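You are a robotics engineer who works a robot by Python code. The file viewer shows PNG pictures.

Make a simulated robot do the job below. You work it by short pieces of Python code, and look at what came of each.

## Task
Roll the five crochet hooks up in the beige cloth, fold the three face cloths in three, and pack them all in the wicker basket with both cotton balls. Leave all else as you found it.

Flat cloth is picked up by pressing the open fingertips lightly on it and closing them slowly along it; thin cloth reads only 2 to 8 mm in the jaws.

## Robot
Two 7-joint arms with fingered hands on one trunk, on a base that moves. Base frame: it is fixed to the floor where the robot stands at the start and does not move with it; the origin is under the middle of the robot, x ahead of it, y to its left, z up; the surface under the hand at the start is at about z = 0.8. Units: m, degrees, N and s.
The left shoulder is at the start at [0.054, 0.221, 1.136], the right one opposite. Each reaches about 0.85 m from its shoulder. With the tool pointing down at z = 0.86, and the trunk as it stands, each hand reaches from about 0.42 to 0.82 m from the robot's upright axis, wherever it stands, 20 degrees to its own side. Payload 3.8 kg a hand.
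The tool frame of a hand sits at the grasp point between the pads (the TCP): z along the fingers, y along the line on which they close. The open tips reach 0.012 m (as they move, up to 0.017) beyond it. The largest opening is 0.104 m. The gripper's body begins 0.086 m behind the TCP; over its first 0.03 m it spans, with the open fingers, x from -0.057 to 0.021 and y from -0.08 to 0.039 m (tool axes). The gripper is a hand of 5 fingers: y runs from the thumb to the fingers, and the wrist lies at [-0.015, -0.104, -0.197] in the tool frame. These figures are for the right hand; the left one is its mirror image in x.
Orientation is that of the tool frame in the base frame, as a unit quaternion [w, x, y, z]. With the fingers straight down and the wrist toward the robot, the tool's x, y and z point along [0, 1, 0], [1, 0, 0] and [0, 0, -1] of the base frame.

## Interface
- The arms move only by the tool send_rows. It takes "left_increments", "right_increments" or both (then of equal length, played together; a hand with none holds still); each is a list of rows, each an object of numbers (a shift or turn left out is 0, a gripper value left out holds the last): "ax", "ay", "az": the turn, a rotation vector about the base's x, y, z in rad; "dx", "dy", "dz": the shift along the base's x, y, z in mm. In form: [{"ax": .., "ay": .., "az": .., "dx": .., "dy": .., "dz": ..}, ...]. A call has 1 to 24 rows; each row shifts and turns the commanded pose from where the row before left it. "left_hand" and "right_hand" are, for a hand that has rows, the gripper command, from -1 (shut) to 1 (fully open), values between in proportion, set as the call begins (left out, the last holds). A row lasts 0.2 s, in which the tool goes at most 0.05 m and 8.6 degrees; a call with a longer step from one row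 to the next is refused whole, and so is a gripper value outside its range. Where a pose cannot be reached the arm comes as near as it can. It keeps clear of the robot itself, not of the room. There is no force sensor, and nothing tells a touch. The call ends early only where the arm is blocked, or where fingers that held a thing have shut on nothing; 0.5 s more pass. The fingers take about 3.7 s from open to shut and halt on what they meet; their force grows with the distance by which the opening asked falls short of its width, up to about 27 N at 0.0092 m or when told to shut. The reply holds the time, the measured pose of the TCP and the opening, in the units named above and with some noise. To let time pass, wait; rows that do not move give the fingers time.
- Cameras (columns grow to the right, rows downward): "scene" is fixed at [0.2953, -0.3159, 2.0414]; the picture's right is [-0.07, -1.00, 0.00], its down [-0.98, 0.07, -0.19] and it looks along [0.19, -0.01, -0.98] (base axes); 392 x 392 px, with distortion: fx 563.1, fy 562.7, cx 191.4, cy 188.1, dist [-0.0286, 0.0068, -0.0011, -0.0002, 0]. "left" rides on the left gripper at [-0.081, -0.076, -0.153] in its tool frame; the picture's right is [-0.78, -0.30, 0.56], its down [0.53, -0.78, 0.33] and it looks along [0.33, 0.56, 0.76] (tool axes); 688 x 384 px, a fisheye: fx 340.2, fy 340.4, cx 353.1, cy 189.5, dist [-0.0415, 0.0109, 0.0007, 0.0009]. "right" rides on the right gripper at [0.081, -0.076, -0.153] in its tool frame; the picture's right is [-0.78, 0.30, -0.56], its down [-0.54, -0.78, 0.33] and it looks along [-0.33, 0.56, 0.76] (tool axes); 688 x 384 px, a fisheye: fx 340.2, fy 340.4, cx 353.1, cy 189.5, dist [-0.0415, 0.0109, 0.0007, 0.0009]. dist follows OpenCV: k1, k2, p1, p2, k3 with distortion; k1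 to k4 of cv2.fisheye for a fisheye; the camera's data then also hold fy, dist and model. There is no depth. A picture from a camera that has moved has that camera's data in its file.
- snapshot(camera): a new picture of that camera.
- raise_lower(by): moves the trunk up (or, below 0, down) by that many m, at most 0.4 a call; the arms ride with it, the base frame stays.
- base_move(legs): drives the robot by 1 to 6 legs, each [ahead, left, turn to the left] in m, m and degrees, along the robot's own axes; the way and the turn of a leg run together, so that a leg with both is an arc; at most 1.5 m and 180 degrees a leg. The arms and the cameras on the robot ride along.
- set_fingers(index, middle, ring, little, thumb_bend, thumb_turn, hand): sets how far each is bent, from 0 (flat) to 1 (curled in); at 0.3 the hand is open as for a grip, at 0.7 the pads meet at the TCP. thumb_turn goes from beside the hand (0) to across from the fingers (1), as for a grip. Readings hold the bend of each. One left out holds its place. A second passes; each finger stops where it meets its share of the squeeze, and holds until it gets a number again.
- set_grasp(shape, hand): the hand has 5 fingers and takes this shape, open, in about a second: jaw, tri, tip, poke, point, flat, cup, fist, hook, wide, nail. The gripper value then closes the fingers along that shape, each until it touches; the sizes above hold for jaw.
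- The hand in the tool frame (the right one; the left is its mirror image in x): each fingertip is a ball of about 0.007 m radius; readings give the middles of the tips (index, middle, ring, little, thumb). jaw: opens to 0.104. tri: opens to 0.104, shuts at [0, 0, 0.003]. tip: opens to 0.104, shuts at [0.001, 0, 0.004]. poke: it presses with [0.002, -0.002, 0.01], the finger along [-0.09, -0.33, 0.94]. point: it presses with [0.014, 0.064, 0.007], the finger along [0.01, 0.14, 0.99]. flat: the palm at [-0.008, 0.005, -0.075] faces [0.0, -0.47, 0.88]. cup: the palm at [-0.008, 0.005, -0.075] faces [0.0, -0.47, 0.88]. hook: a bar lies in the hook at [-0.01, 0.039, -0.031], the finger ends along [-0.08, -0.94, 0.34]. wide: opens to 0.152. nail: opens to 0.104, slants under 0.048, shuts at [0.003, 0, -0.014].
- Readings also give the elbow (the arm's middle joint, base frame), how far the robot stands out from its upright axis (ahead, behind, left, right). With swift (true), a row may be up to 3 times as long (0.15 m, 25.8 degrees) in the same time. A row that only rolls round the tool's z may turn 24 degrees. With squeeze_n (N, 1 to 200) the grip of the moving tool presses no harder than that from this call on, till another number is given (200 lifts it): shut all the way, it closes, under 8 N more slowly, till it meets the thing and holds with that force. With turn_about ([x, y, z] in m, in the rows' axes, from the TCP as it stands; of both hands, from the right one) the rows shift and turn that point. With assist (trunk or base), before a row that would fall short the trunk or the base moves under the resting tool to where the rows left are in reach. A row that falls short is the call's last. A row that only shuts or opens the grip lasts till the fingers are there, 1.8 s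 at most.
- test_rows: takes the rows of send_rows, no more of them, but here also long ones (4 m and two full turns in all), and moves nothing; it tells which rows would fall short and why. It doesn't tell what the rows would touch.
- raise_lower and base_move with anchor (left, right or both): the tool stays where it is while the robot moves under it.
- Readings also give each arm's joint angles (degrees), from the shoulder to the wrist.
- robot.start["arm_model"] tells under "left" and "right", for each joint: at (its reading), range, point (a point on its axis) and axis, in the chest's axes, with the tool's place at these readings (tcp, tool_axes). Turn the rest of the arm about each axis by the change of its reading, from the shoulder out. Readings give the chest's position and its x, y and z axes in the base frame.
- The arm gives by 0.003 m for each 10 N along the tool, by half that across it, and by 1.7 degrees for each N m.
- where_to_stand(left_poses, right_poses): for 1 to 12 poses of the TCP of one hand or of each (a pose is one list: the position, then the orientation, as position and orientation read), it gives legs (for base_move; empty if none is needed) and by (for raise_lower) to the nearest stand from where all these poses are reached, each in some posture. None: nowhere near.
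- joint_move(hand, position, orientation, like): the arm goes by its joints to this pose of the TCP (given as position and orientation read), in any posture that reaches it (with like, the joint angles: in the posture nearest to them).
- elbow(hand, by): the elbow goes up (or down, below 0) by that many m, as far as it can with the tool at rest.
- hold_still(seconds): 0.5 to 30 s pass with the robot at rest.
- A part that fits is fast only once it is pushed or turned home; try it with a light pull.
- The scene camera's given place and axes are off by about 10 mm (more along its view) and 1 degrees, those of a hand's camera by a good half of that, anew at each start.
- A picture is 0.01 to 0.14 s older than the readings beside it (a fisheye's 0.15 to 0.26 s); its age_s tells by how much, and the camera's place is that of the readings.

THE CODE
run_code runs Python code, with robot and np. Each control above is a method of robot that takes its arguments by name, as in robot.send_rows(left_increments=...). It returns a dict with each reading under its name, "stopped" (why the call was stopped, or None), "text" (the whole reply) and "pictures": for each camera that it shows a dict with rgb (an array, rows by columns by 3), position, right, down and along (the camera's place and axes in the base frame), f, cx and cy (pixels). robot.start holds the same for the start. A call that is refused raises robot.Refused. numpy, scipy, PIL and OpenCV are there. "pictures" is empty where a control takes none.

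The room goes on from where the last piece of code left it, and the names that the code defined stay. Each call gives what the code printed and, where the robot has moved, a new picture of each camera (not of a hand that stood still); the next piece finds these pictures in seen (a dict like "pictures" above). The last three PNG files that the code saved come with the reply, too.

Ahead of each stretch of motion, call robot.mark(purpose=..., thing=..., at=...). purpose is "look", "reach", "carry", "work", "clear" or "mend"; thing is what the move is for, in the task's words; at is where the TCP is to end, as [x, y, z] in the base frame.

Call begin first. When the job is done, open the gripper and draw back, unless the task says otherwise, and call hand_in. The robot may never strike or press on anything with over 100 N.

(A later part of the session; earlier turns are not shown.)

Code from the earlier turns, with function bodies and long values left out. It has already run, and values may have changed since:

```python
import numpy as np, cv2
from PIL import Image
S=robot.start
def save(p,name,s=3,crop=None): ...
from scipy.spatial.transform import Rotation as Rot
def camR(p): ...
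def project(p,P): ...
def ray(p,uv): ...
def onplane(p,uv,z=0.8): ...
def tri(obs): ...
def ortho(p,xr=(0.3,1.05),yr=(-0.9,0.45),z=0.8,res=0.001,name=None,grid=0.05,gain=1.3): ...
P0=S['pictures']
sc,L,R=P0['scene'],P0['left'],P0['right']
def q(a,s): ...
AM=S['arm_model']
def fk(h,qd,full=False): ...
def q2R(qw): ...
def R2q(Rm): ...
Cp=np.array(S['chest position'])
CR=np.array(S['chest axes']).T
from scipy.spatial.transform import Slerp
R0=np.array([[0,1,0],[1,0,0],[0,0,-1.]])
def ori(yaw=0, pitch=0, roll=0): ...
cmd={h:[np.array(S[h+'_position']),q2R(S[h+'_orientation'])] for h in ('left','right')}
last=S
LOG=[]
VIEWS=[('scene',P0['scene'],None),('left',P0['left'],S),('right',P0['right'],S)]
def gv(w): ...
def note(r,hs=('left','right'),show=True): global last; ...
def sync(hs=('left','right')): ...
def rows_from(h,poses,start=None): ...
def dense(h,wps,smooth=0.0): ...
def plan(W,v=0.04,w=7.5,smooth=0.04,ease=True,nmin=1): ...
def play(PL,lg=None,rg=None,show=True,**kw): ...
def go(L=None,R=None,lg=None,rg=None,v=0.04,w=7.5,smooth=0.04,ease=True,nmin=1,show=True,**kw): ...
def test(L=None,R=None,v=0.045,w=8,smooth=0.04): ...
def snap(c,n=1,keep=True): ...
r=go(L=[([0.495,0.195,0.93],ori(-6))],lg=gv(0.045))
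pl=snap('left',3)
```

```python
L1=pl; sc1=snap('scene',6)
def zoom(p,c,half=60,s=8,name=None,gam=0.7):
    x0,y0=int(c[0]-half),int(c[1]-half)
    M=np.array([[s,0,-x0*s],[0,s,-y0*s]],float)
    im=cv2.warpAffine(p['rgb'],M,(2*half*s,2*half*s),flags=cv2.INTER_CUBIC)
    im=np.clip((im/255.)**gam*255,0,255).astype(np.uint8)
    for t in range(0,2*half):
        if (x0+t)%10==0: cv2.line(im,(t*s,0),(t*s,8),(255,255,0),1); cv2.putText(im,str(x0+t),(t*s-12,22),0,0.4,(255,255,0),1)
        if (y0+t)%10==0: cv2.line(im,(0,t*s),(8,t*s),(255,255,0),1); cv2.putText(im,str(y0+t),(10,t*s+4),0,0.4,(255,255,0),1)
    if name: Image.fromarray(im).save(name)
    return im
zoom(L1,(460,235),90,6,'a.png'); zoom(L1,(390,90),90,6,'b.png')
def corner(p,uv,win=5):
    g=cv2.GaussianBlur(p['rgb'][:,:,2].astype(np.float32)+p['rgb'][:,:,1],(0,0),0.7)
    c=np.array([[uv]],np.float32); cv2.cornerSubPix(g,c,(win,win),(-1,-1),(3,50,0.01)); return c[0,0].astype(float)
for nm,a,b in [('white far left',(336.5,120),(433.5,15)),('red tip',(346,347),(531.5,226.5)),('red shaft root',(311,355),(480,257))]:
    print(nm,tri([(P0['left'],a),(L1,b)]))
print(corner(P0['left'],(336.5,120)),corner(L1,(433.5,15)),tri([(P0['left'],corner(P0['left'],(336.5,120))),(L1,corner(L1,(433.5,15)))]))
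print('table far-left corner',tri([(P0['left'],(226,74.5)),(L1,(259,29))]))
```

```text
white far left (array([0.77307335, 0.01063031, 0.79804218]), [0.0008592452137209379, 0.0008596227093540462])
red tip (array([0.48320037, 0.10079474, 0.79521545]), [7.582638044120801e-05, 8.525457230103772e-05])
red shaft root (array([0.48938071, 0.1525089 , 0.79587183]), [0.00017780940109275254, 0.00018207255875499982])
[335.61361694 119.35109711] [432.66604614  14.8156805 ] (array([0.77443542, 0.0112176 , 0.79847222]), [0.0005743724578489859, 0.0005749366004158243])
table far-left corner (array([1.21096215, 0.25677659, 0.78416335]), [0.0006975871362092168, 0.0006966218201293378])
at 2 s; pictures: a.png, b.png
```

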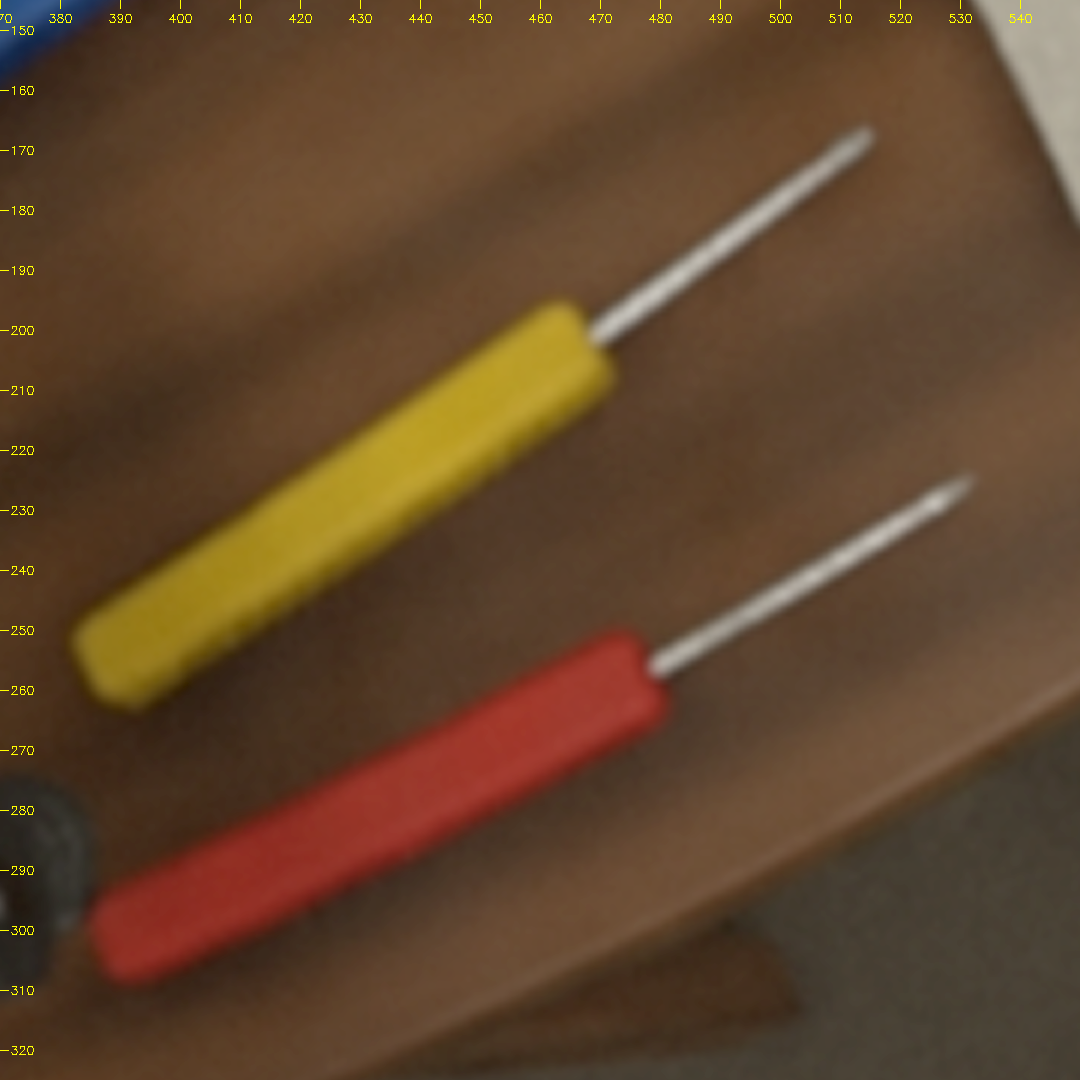

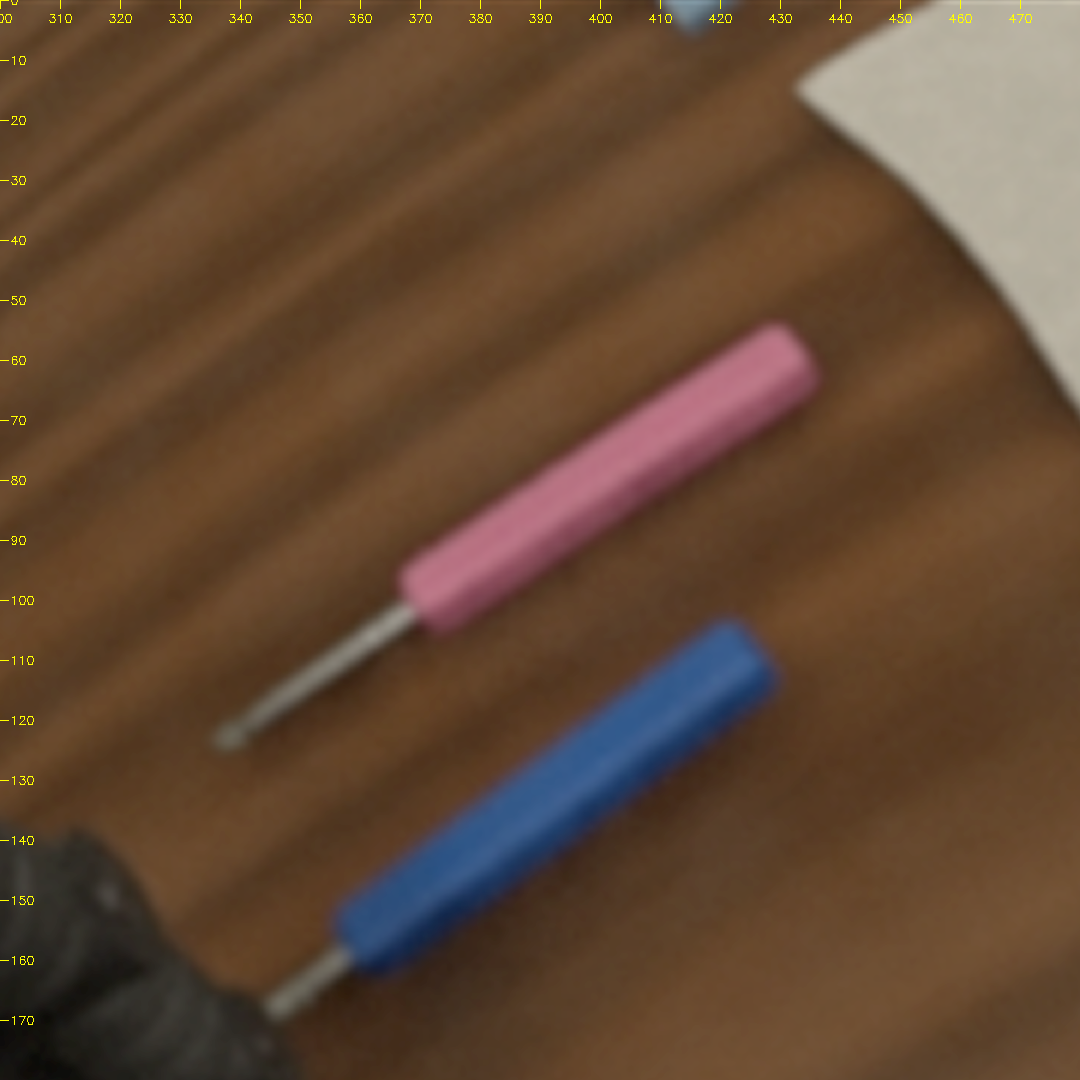

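```python
def tipsW(r,h): return np.array(r[h+'_position'])+np.array(r[h+'_fingertips'])@q2R(r[h+'_orientation']).T
def overlay(p,r,h,name,crop=(230,90,560,384),s=3,pts=None,gam=0.6):
    tips=tipsW(r,h); uv=project(p,tips)
    im=cv2.resize(np.clip((p['rgb']/255.)**gam*255,0,255).astype(np.uint8),None,fx=s,fy=s,interpolation=cv2.INTER_CUBIC)
    for (u,v),tp in zip(uv,tips):
        rr=0.007/np.linalg.norm(tp-p['position'])*340*s
        cv2.circle(im,(int((u+.5)*s),int((v+.5)*s)),int(rr),(255,0,0),1)
    if pts is not None:
        for u,v in project(p,pts): cv2.drawMarker(im,(int((u+.5)*s),int((v+.5)*s)),(0,255,255),cv2.MARKER_CROSS,10,1)
    Image.fromarray(im[crop[1]*s:crop[3]*s,crop[0]*s:crop[2]*s]).save(name)
for nm,a,b in [('red',(387.5,304),(479,256)),('yel',(385.5,256.5),(468.5,201.5)),('blue',(425,109),(358,158)),('pink',(432.5,58.5),(369.5,101))]:
    A,B=onplane(L1,[a,b],0.7958); d=B-A
    print(nm,np.round(A,4),np.round(B,4),np.round((A+B)/2,4),'len',round(np.linalg.norm(d),4),'ang',np.degrees(np.arctan(-d[0]/d[1])))
robot.mark(purpose='reach',thing='red crochet hook',at=[0.494,0.192,0.803])
r=go(L=[([0.494,0.192,0.835],ori(-7))],lg=gv(0.034),v=0.03)
L2=snap('left',3); overlay(L2,last,'left','a.png'); overlay(L1,VIEWS[3][2],'left','b.png'); print(last['left_fingertips'])
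```

```text
red [0.502  0.2491 0.7958] [0.4909 0.1527 0.7958] [0.4964 0.2009 0.7958] len 0.0971 ang -6.601217250412096
yel [0.5446 0.2291 0.7958] [0.5387 0.1332 0.7958] [0.5417 0.1811 0.7958] len 0.0961 ang -3.4683374432754563
blue [0.657  0.1093 0.7958] [0.6649 0.204  0.7958] [0.6609 0.1567 0.7958] len 0.095 ang -4.768051735777151
pink [0.7115 0.0598 0.7958] [0.7253 0.154  0.7958] [0.7184 0.1069 0.7958] len 0.0953 ang -8.355653889652212
left t 3.5 p [0.4935 0.1925 0.8342] err mm [-0.5  0.5 -0.8] rot [ 0.1 -0.2  0.2] w 0.0348 q [66.4, 64.9, -73.6, 122.0, 41.0, -63.1, 57.5]
[[-0.0061, 0.0241, 0.004], [0.0108, 0.0238, 0.0028], [0.0268, 0.0238, -0.0007], [0.0429, 0.0269, -0.0124], [0.0003, -0.025, 0.0031]]
at 4 s; pictures: scene, left, a.png, b.png
```

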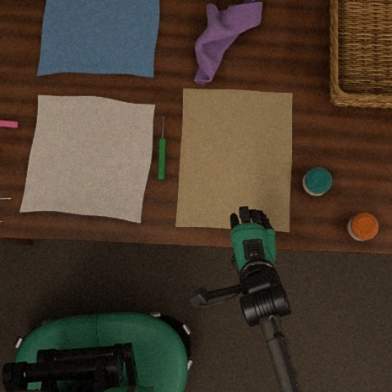

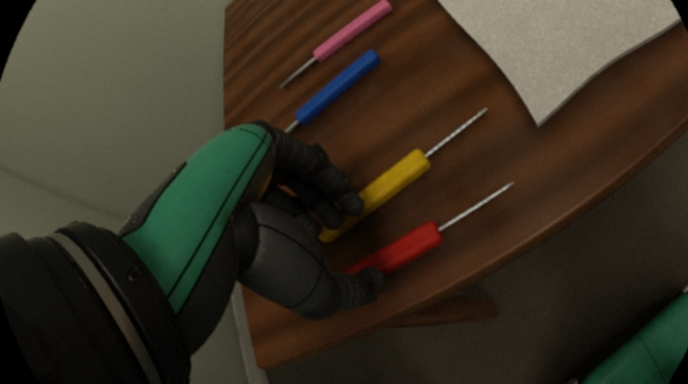

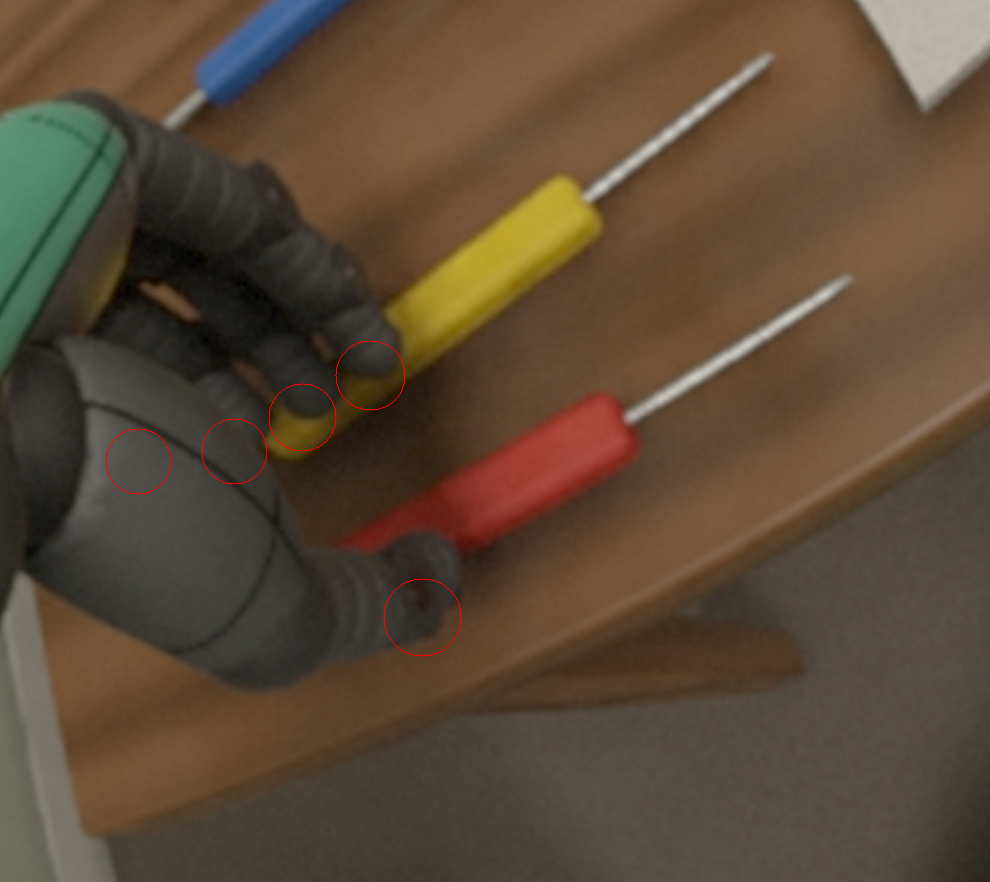

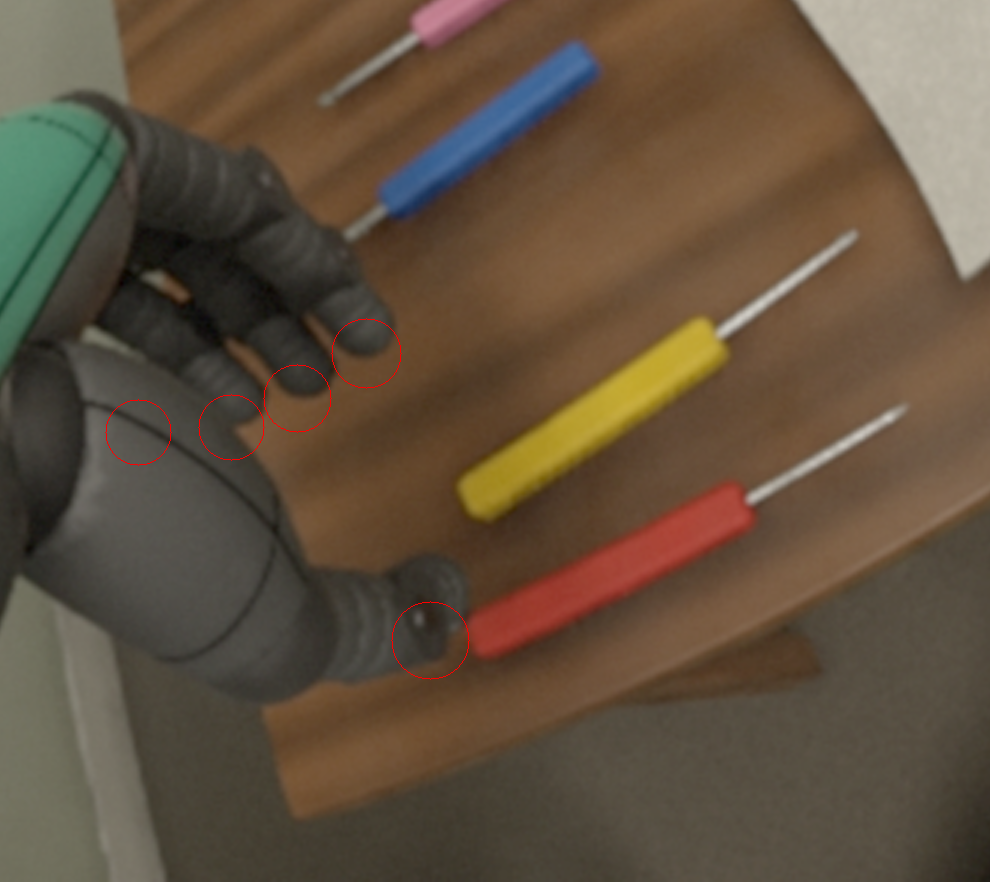

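```python
from scipy.optimize import least_squares
print([(i,v[0]) for i,v in enumerate(VIEWS)])
zoom(L2,(470,160),90,6,'a.png'); zoom(L2,(340,70),70,7,'b.png')
for p,uv in [(L1,(551.5,182)),(L2,(538.5,126)),(P0['left'],(621,225)),(P0['left'],(510,27)),(P0['left'],(328.5,100)),(P0['left'],(481,5.5)),(P0['right'],(144,110)),(P0['right'],(290,16)),(P0['right'],(191,162)),(P0['right'],(331.5,32.5)),(P0['right'],(371,302))]:
    print(uv,corner(p,uv,4))
for uv in [(20,210),(38,94.5),(154.5,104),(140.5,222),(36.5,75.5),(153,77),(183,88),(292,92.5),(175.3,226.5),(289,231.5)]: print(uv,corner(sc1,uv,3))
save(sc1,'c.png',3)
```

```text
[(0, 'scene'), (1, 'left'), (2, 'right'), (3, 'left'), (4, 'scene'), (5, 'left')]
(551.5, 182) [550.69567871 182.36587524]
(538.5, 126) [537.53399658 125.40705872]
(621, 225) [621.74023438 224.8285675 ]
(510, 27) [508.89782715  26.58638191]
(328.5, 100) [327.40332031 100.18984985]
(481, 5.5) [481.01538086   4.90993929]
(144, 110) [143.06712341 109.83795929]
(290, 16) [289.96124268  15.89034557]
(191, 162) [190.16941833 161.15330505]
(331.5, 32.5) [331.19140625  32.21497726]
(371, 302) [370.43881226 303.86767578]
(20, 210) [ 19.15255356 211.73461914]
(38, 94.5) [37.64047623 94.57984161]
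(154.5, 104) [154.60800171 104.32391357]
(140.5, 222) [140.14860535 222.52148438]
(36.5, 75.5) [36.49803925 75.4593277 ]
(153, 77) [153.00088501  76.57129669]
(183, 88) [182.54200745  88.33065033]
(292, 92.5) [291.68115234  92.51439667]
(175.3, 226.5) [174.81388855 226.23760986]
(289, 231.5) [288.71054077 231.7696228 ]
at 4 s; pictures: a.png, b.png, c.png
```

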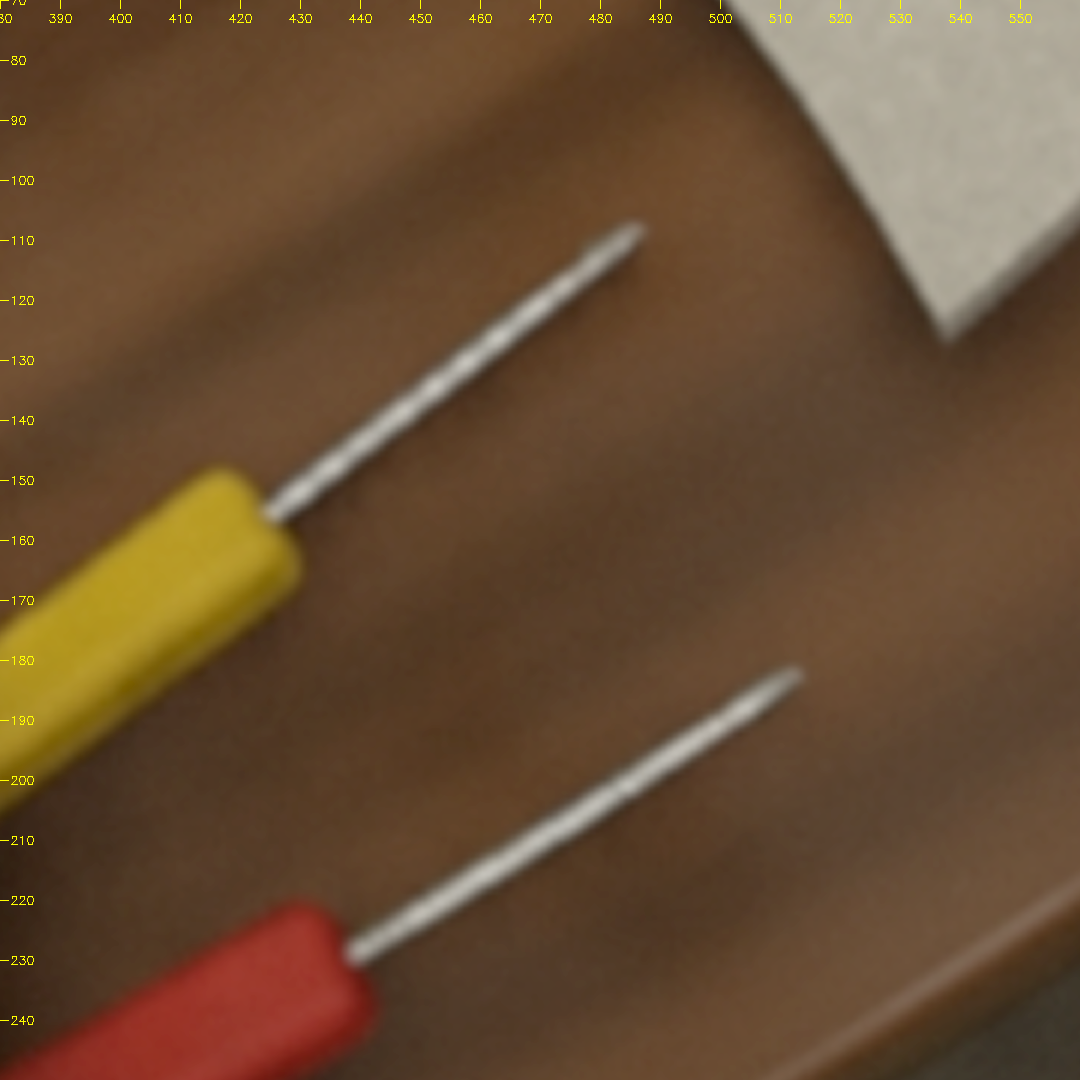

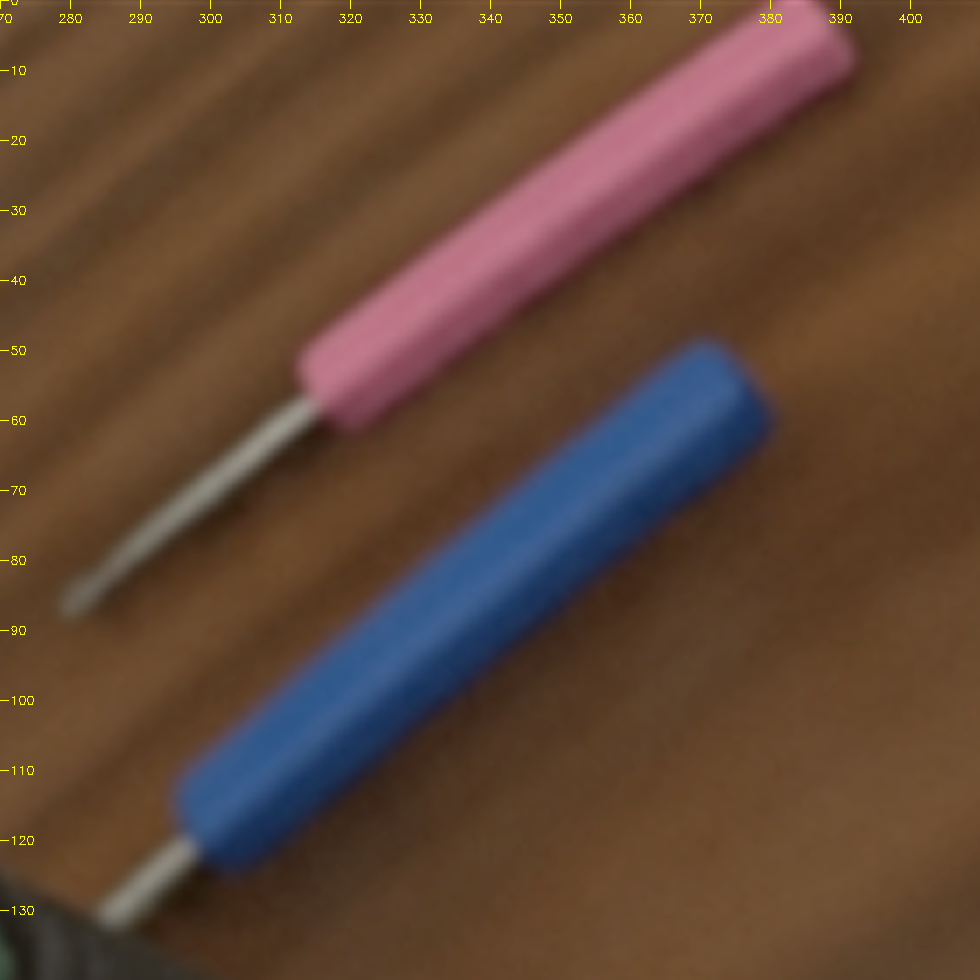

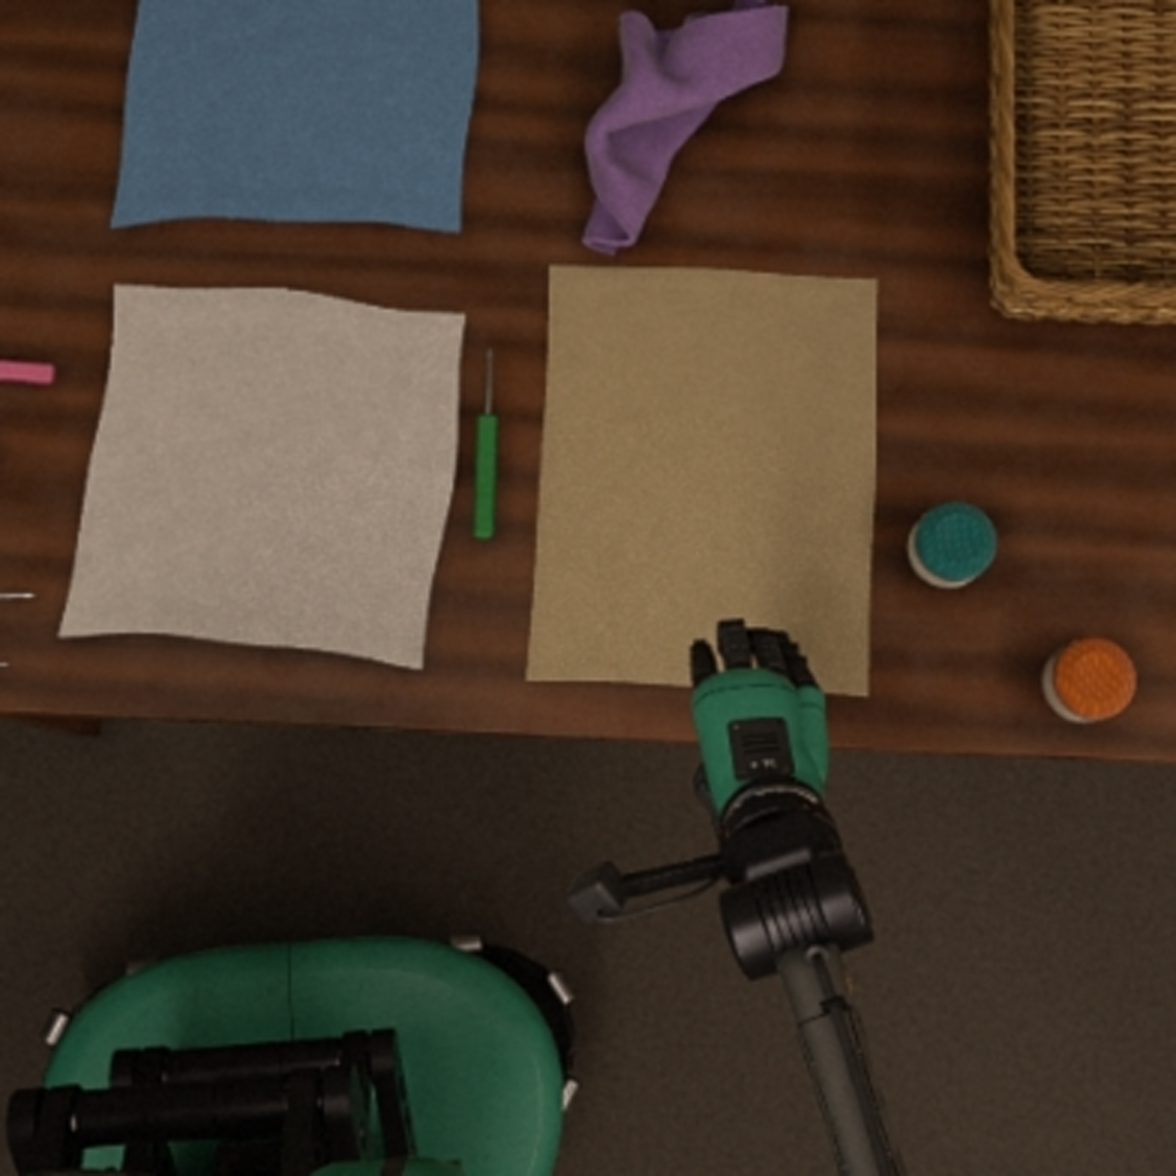

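```python
OBS={ # name: (height over table or None, [(view,uv)])
'wNL':(0.003,[(3,(551,182.4)),(5,(537.8,125.6)),(4,(19.3,211.6))]),
'wFL':(0.003,[(1,(335.6,119.4)),(3,(432.7,14.8)),(4,(37.6,94.6))]),
'wNR':(0.003,[(1,(621.7,224.8)),(2,(143.1,109.8)),(4,(140.2,222.5))]),
'wFR':(0.003,[(1,(508.9,26.6)),(2,(290,15.9)),(4,(154.6,104.3))]),
'bNL':(0.003,[(1,(327.4,100.2)),(4,(36.5,75.5))]),
'bNR':(0.003,[(1,(481,4.9)),(4,(153,76.6))]),
'gNL':(0.001,[(2,(190.4,161.2)),(4,(174.9,226.3))]),
'gFL':(0.001,[(2,(331.2,32.2)),(4,(182.6,88.3))]),
'gNR':(0.001,[(2,(370.4,303)),(4,(288.7,231.7))]),
'redtip':(0.0055,[(1,(346,347)),(3,(531.5,225.3)),(5,(513,182)),(4,(2.3,220.8))]),
'redroot':(0.0055,[(1,(310.5,355)),(3,(478.7,256.6)),(5,(438,229.3))]),
'yeltip':(0.0055,[(3,(515,167)),(5,(487,108)),(4,(11,198))]),
'yelroot':(0.0055,[(3,(468.3,201.8)),(5,(424,156.3))]),
'pinktip':(0.0055,[(3,(336,124)),(5,(279,87.3))]),
'greentip':(0.0055,[(1,(532,31)),(2,(291,30)),(4,(163,115.8))]),
'tabFL':(0.0,[(1,(226,74.5)),(3,(259,29))]),
}
def uvz(a,o=(230,90),s=3): return (o[0]+a[0]/s-.5,o[1]+a[1]/s-.5)
TIPO=[(5,0,uvz((366,345))),(5,1,uvz((299,388))),(5,4,uvz((424,570))),(3,0,uvz((363,325))),(3,1,uvz((297,366))),(3,4,uvz((433,590))),
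 (1,0,uvz((412,190),(200,100))),(1,1,uvz((357,232),(200,100))),(1,4,uvz((570,715),(200,100))),
 (2,0,uvz((535,215),(200,100))),(2,1,uvz((590,258),(200,100))),(2,4,uvz((377,750),(200,100)))]
CAL={c:np.zeros(6) for c in ('scene','left','right')}
def adj(p,c6):
    p=dict(p); Rm=camR(p); p['position']=p['position']+c6[:3]@Rm
    Rn=Rot.from_rotvec(c6[3:]).as_matrix()@Rm
    p['right'],p['down'],p['along']=Rn; return p
def BA(tsig=3.0,zprior=None,verbose=True):
    names=list(OBS); vs=sorted({v for n in names for v,_ in OBS[n][1] if VIEWS[v][0]!='scene'})
    X0=np.array([onplane(VIEWS[OBS[n][1][0][0]][1],[OBS[n][1][0][1]],0.795)[0] for n in names])
    def unpack(x):
        C={c:x[i*6:i*6+6] for i,c in enumerate(('scene','left','right'))}
        zt=x[18]; V={v:x[19+i*6:25+i*6] for i,v in enumerate(vs)}; X=x[19+6*len(vs):].reshape(-1,3); return C,zt,V,X
    def res(x,rep=False):
        C,zt,V,X=unpack(x); out=[]; cams={}
        def cam(v):
            if v not in cams:
                p=adj(VIEWS[v][1],C[VIEWS[v][0]]); cams[v]=adj(p,V[v]) if v in V else p
            return cams[v]
        for n,P in zip(names,X):
            hh,ob=OBS[n]
            for v,uv in ob:
                e=project(cam(v),P)[0]-uv; out+=list(e/(0.5 if VIEWS[v][0]=='scene' else 0.8))
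                if rep and np.abs(e).max()>1.2: print(n,v,np.round(e,1))
            if hh is not None: out.append((P[2]-zt-hh)/0.001)
        for v,k,uv in TIPO:
            c,p,r=VIEWS[v]; e=project(adj(p,C[c]),tipsW(r,c)[k])[0]-uv; out+=list(e/tsig)
            if rep: print('tip',v,k,np.round(e,1),end='; ')
        out+=list(C['scene']/np.array([.008,.008,.015,.015,.015,.015]))
        for c in ('left','right'): out+=list(C[c]/np.array([.004,.004,.005,.009,.009,.009]))
        for v in V: out+=list(V[v]/np.array([.0015]*3+[.003]*3))
        if zprior: out.append((zt-zprior[0])/zprior[1])
        return np.array(out)
    x0=np.r_[np.zeros(18),0.79,np.zeros(6*len(vs)),X0.ravel()]
    s=least_squares(res,x0,x_scale=0.001,loss='soft_l1',f_scale=2); C,zt,V,X=unpack(s.x); res(s.x,verbose)
    cov=np.linalg.inv(s.jac.T@s.jac)
    print('\nzt',zt,'+-',np.sqrt(cov[18,18]),'cost',s.cost)
    for c in C: CAL[c]=C[c].copy(); print(c,np.round(C[c][:3]*1000,1),np.round(np.degrees(C[c][3:]),2))
    for v in V: print(v,np.round(V[v][:3]*1000,1),np.round(np.degrees(V[v][3:]),2))
    return zt,dict(zip(names,X))
ZT,PT=BA()
for n in PT: print(n,np.round(PT[n],4))
def cal(p,c): return adj(p,CAL[c])
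print(onplane(cal(L2,'left'),[(513,182),(438,229.3)],ZT+0.0055))
```

```text
tip 5 0 [ 0.9 -0.7]; tip 5 1 [ 1.2 -0.8]; tip 5 4 [-1.   2.1]; tip 3 0 [ 0.4 -1.2]; tip 3 1 [0.  0.5]; tip 3 4 [-1.3  2.8]; tip 1 0 [-1.1 -1. ]; tip 1 1 [-0.2 -1.5]; tip 1 4 [-0.8  0.1]; tip 2 0 [-0.  2.]; tip 2 1 [-1.1 -0. ]; tip 2 4 [-0.5  0.8]; 
zt 0.7936443460640139 +- 0.0031527190384181268 cost 12.96081048739914
scene [-0.3  3.  -9.9] [ 0.59  0.14 -1.06]
left [ 0.4  6.1 -5.2] [ 0.03 -0.04 -0.52]
right [-3.3  0.4 -5.1] [-0.4   0.15 -0.02]
1 [ 0.4  0.1 -0.4] [0.03 0.02 0.03]
2 [ 0.2 -1.  -0.3] [-0.1  -0.01  0.  ]
3 [ 0.6 -0.6 -0.2] [-0.05 -0.01 -0.03]
5 [-0.   0.9  0.8] [ 0.02 -0.04 -0.04]
wNL [0.4935 0.0645 0.7962]
wFL [0.7666 0.0115 0.7974]
wNR [ 0.446  -0.206   0.7967]
wFR [ 0.7187 -0.2592  0.7969]
bNL [0.8142 0.0128 0.7968]
bNR [ 0.7863 -0.2603  0.7964]
gNL [ 0.4304 -0.2834  0.7945]
gFL [ 0.7524 -0.3272  0.7946]
gNR [ 0.3963 -0.5352  0.7945]
redtip [0.475  0.102  0.7992]
redroot [0.4821 0.1549 0.7992]
yeltip [0.5263 0.0809 0.7992]
yelroot [0.5297 0.1349 0.7992]
pinktip [0.724  0.207  0.7992]
greentip [ 0.6887 -0.2763  0.799 ]
tabFL [1.1842 0.248  0.7933]
[[0.47572498 0.10081504 0.79914435]
 [0.48305307 0.15432464 0.79914435]]
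at 4 s; pictures: none, as the robot has not moved
```

```python
robot.mark(purpose='reach',thing='red crochet hook',at=[0.488,0.192,0.805])
r=go(L=[([0.488,0.192,0.818],ori(-7.3)),([0.488,0.192,0.808],None)],v=0.012,smooth=0.01)
print(last['left_fingertips'],last['left_bend'])
L3=cal(snap('left',3),'left'); overlay(L3,last,'left','a.png',crop=(260,140,520,340),s=4)
```

```text
left t 4.8 p [0.4883 0.192  0.8153] err mm [0.3 0.  7.3] rot [ 0.2 -1.3 -0.1] w 0.0346 q [63.6, 65.0, -74.7, 122.0, 36.4, -60.6, 59.2]
[[-0.0061, 0.0241, 0.004], [0.0112, 0.0197, 0.0015], [0.0268, 0.0238, -0.0007], [0.0429, 0.0269, -0.0124], [0.0003, -0.025, 0.0031]] [0.57, 0.61, 0.57, 0.56, 0.56, 1.0]
at 5 s; pictures: scene, left, a.png
```

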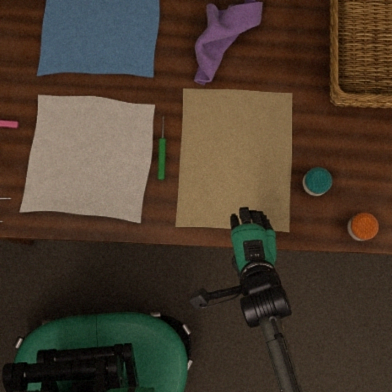

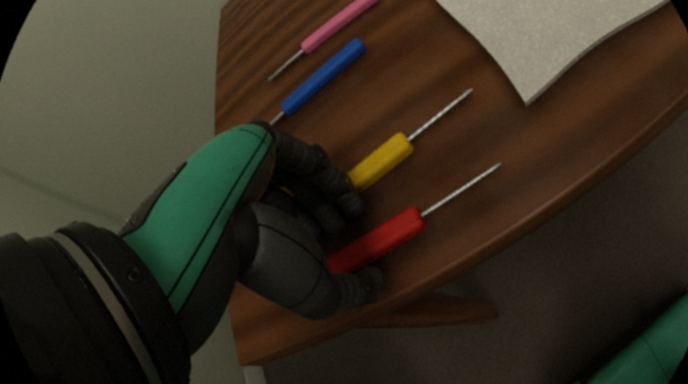

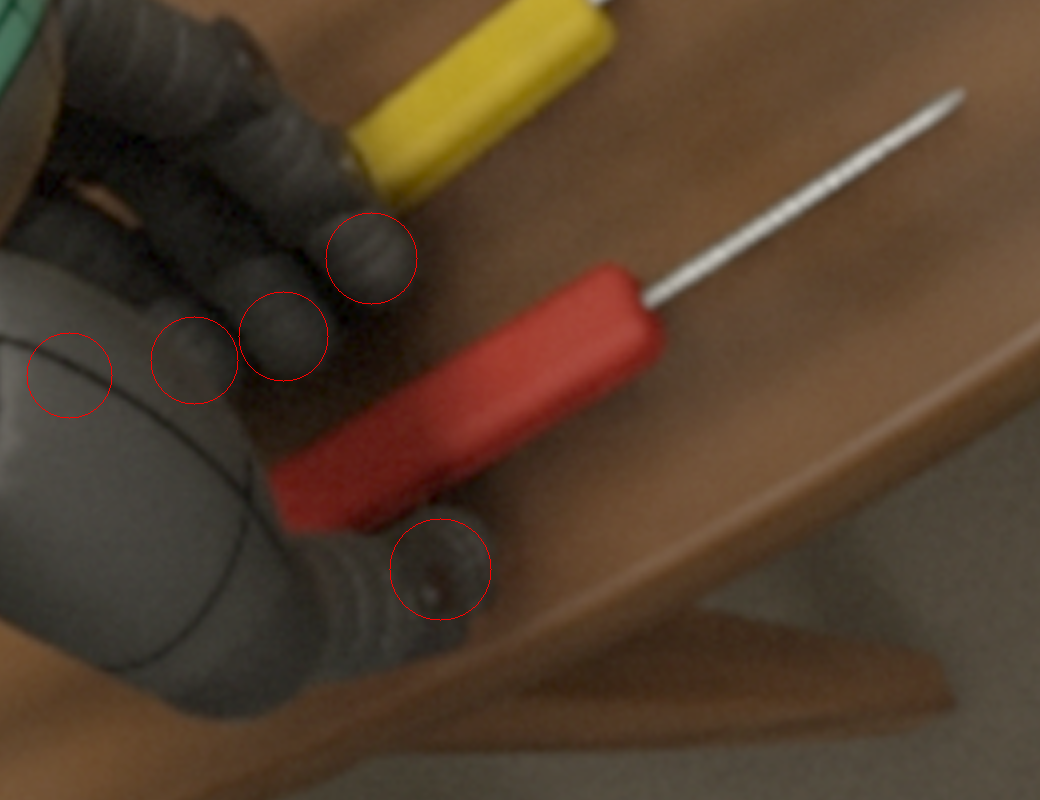

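```python
zoom(L3,(440,160),80,6,'a.png'); zoom(L3,(340,200),60,8,'b.png',gam=0.45)
for n in ('redtip','redroot','yeltip','yelroot','wNL','pinktip'): print(n,project(L3,PT[n]))
print(corner(L3,(528,103),4))
```

```text
redtip [[500.04193065 164.97272   ]]
redroot [[420.962901   217.17271508]]
yeltip [[472.49622575  90.3612914 ]]
yelroot [[407.27649289 142.18558351]]
wNL [[526.30851446 105.64574602]]
pinktip [[268.40603291  81.53768844]]
[525.12939453 103.04850769]
at 5 s; pictures: a.png, b.png
```

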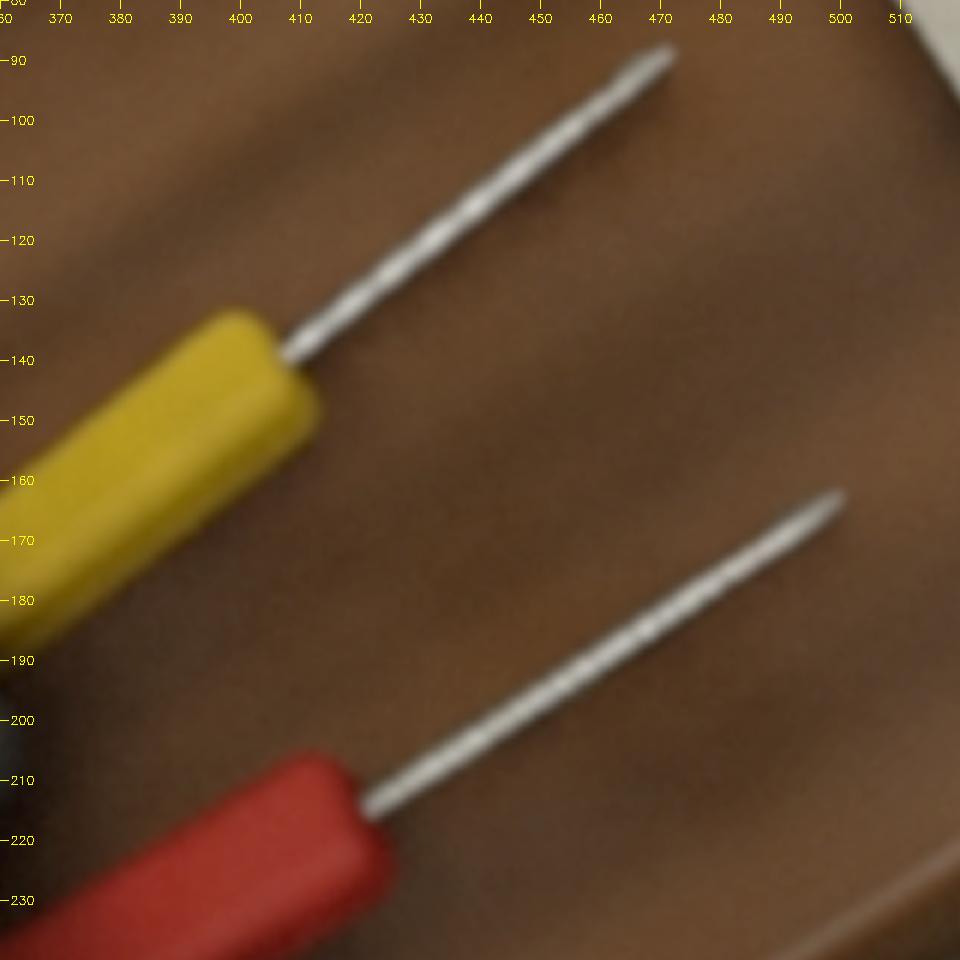

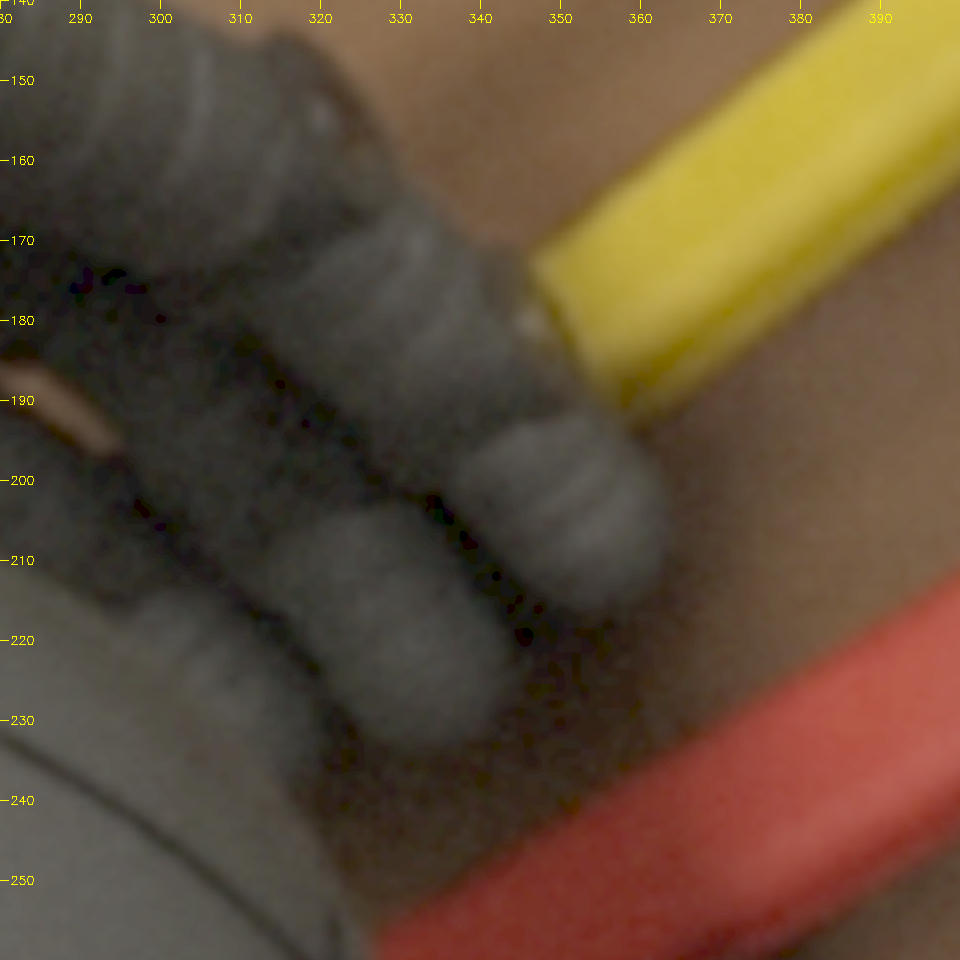

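```python
r=go(L=[([0.4865,0.192,0.8145],None)],lg=gv(0.025),v=0.004,ease=False,nmin=3)
print(last['left_fingertips'],last['left_bend'])
L4=cal(snap('left',3),'left'); overlay(L4,last,'left','a.png',crop=(260,140,520,340),s=4)
```

```text
left t 5.6 p [0.4869 0.192  0.8156] err mm [0.4 0.  1.1] rot [ 0.2 -0.6 -0.1] w 0.0235 q [63.8, 65.2, -74.5, 122.2, 37.2, -61.1, 58.9]
[[-0.0056, 0.0194, 0.004], [0.0103, 0.0191, 0.004], [0.0267, 0.019, 0.0004], [0.0438, 0.0218, -0.0112], [0.0003, -0.02, 0.0036]] [0.6, 0.61, 0.6, 0.6, 0.61, 1.0]
at 6 s; pictures: scene, left, a.png
```

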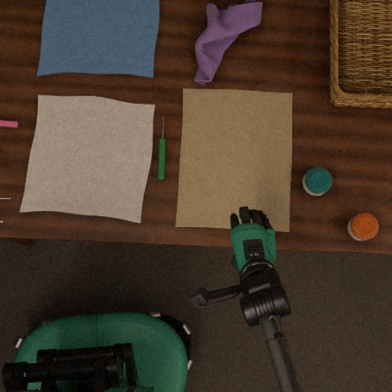

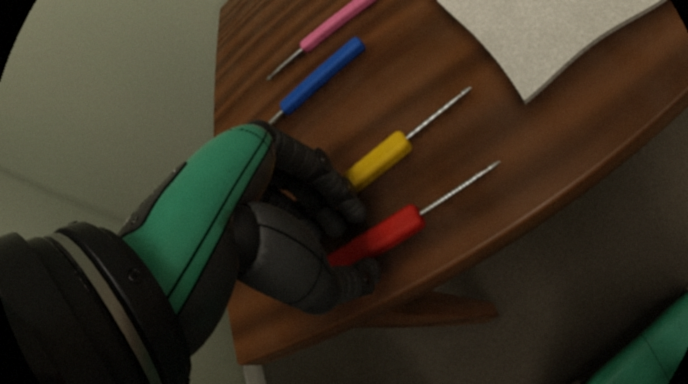

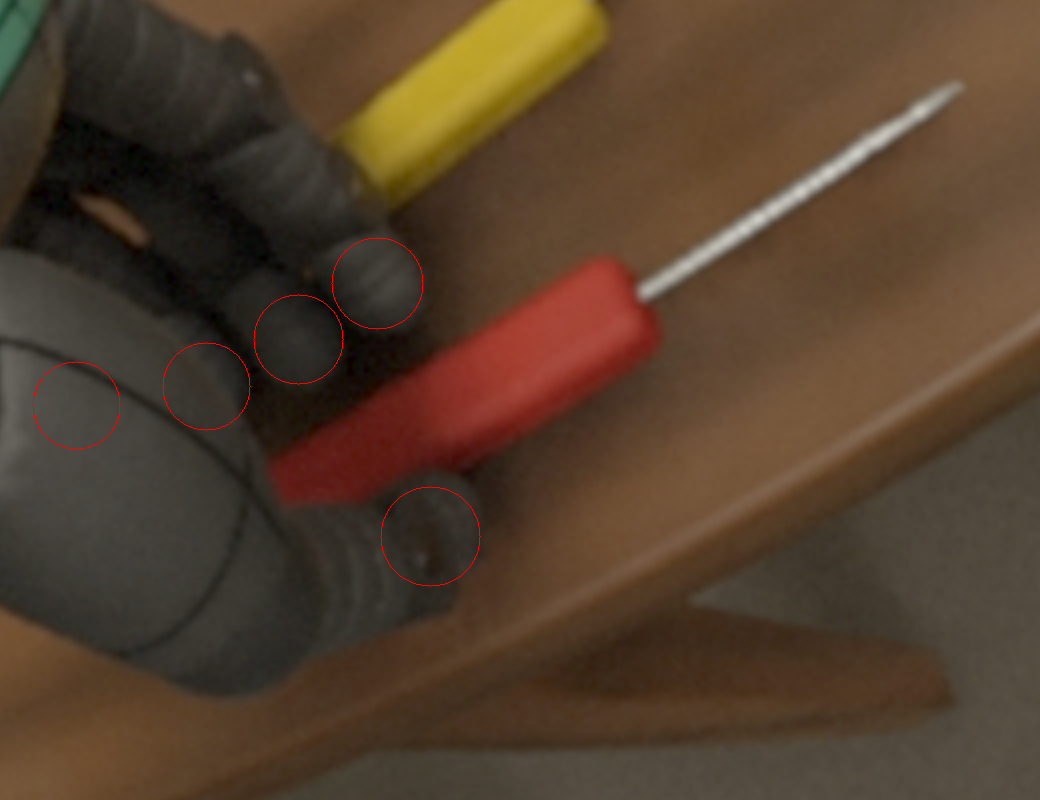

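```python
r=go(L=[([0.4870,0.192,0.8135],None)],lg=-1,v=0.004,ease=False,nmin=4,squeeze_n=8)
print(last['left_fingertips'],last['left_bend'])
L5=cal(snap('left',3),'left'); overlay(L5,last,'left','a.png',crop=(260,140,520,340),s=4); print(last['text'])
```

```text
left t 7.4 p [0.4865 0.1917 0.8145] err mm [-0.5 -0.3  1. ] rot [ 0.2 -0.3 -0.1] w 0.0084 q [63.8, 65.1, -74.5, 122.0, 37.7, -61.1, 58.6]
[[-0.0063, 0.0117, 0.0045], [0.011, 0.0126, 0.0033], [0.0273, 0.0109, 0.0003], [0.0435, 0.0107, -0.0116], [-0.0001, -0.0123, 0.0033]] [0.66, 0.66, 0.67, 0.7, 0.67, 1.0]
time_s: 7.4
left_position: [0.4865, 0.1917, 0.8145]
left_orientation: [0.0, 0.751, 0.66, 0.003]
left_gripper_width: 0.0084
left_shape: jaw
left_bend: [0.66, 0.66, 0.67, 0.7, 0.67, 1.0]
left_fingertips: [[-0.0063, 0.0117, 0.0045], [0.011, 0.0126, 0.0033], [0.0273, 0.0109, 0.0003], [0.0435, 0.0107, -0.0116], [-0.0001, -0.0123, 0.0033]]
left_joint angles: [63.8, 65.1, -74.5, 122.0, 37.7, -61.1, 58.6]
left_elbow: [0.1801, 0.4742, 1.058]
right_position: [0.3606, -0.4093, 0.9608]
right_orientation: [-0.003, 0.709, 0.705, -0.002]
right_gripper_width: 0.1037
right_shape: jaw
right_bend: [0.3, 0.3, 0.3, 0.3, 0.3, 0.97]
right_fingertips: [[0.0047, 0.058, 0.0027], [-0.0113, 0.0591, 0.0035], [-0.0281, 0.0595, -0.0004], [-0.0431, 0.0573, -0.0186], [0.0, -0.0592, 0.0018]]
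right_joint angles: [38.8, 137.3, -47.6, 136.2, 103.4, -22.5, 17.9]
right_elbow: [-0.029, -0.435, 1.3201]
left joints allow a turn about the tool's z of: [210.0, -120.0]
trunk travel left (down, up): [-0.215, 0.241]
robot x, y, heading: [0.001, 0.0004, 0.2]
stands out: [0.54, 0.32, 0.54, 0.5]
chest position: [0.0137, -0.0001, 1.1432]
chest axes: [[0.9885, 0.0001, -0.1513], [-0.0001, 1.0, 0.0001], [0.1513, -0.0001, 0.9885]]
at 7 s; pictures: scene, left, a.png
```

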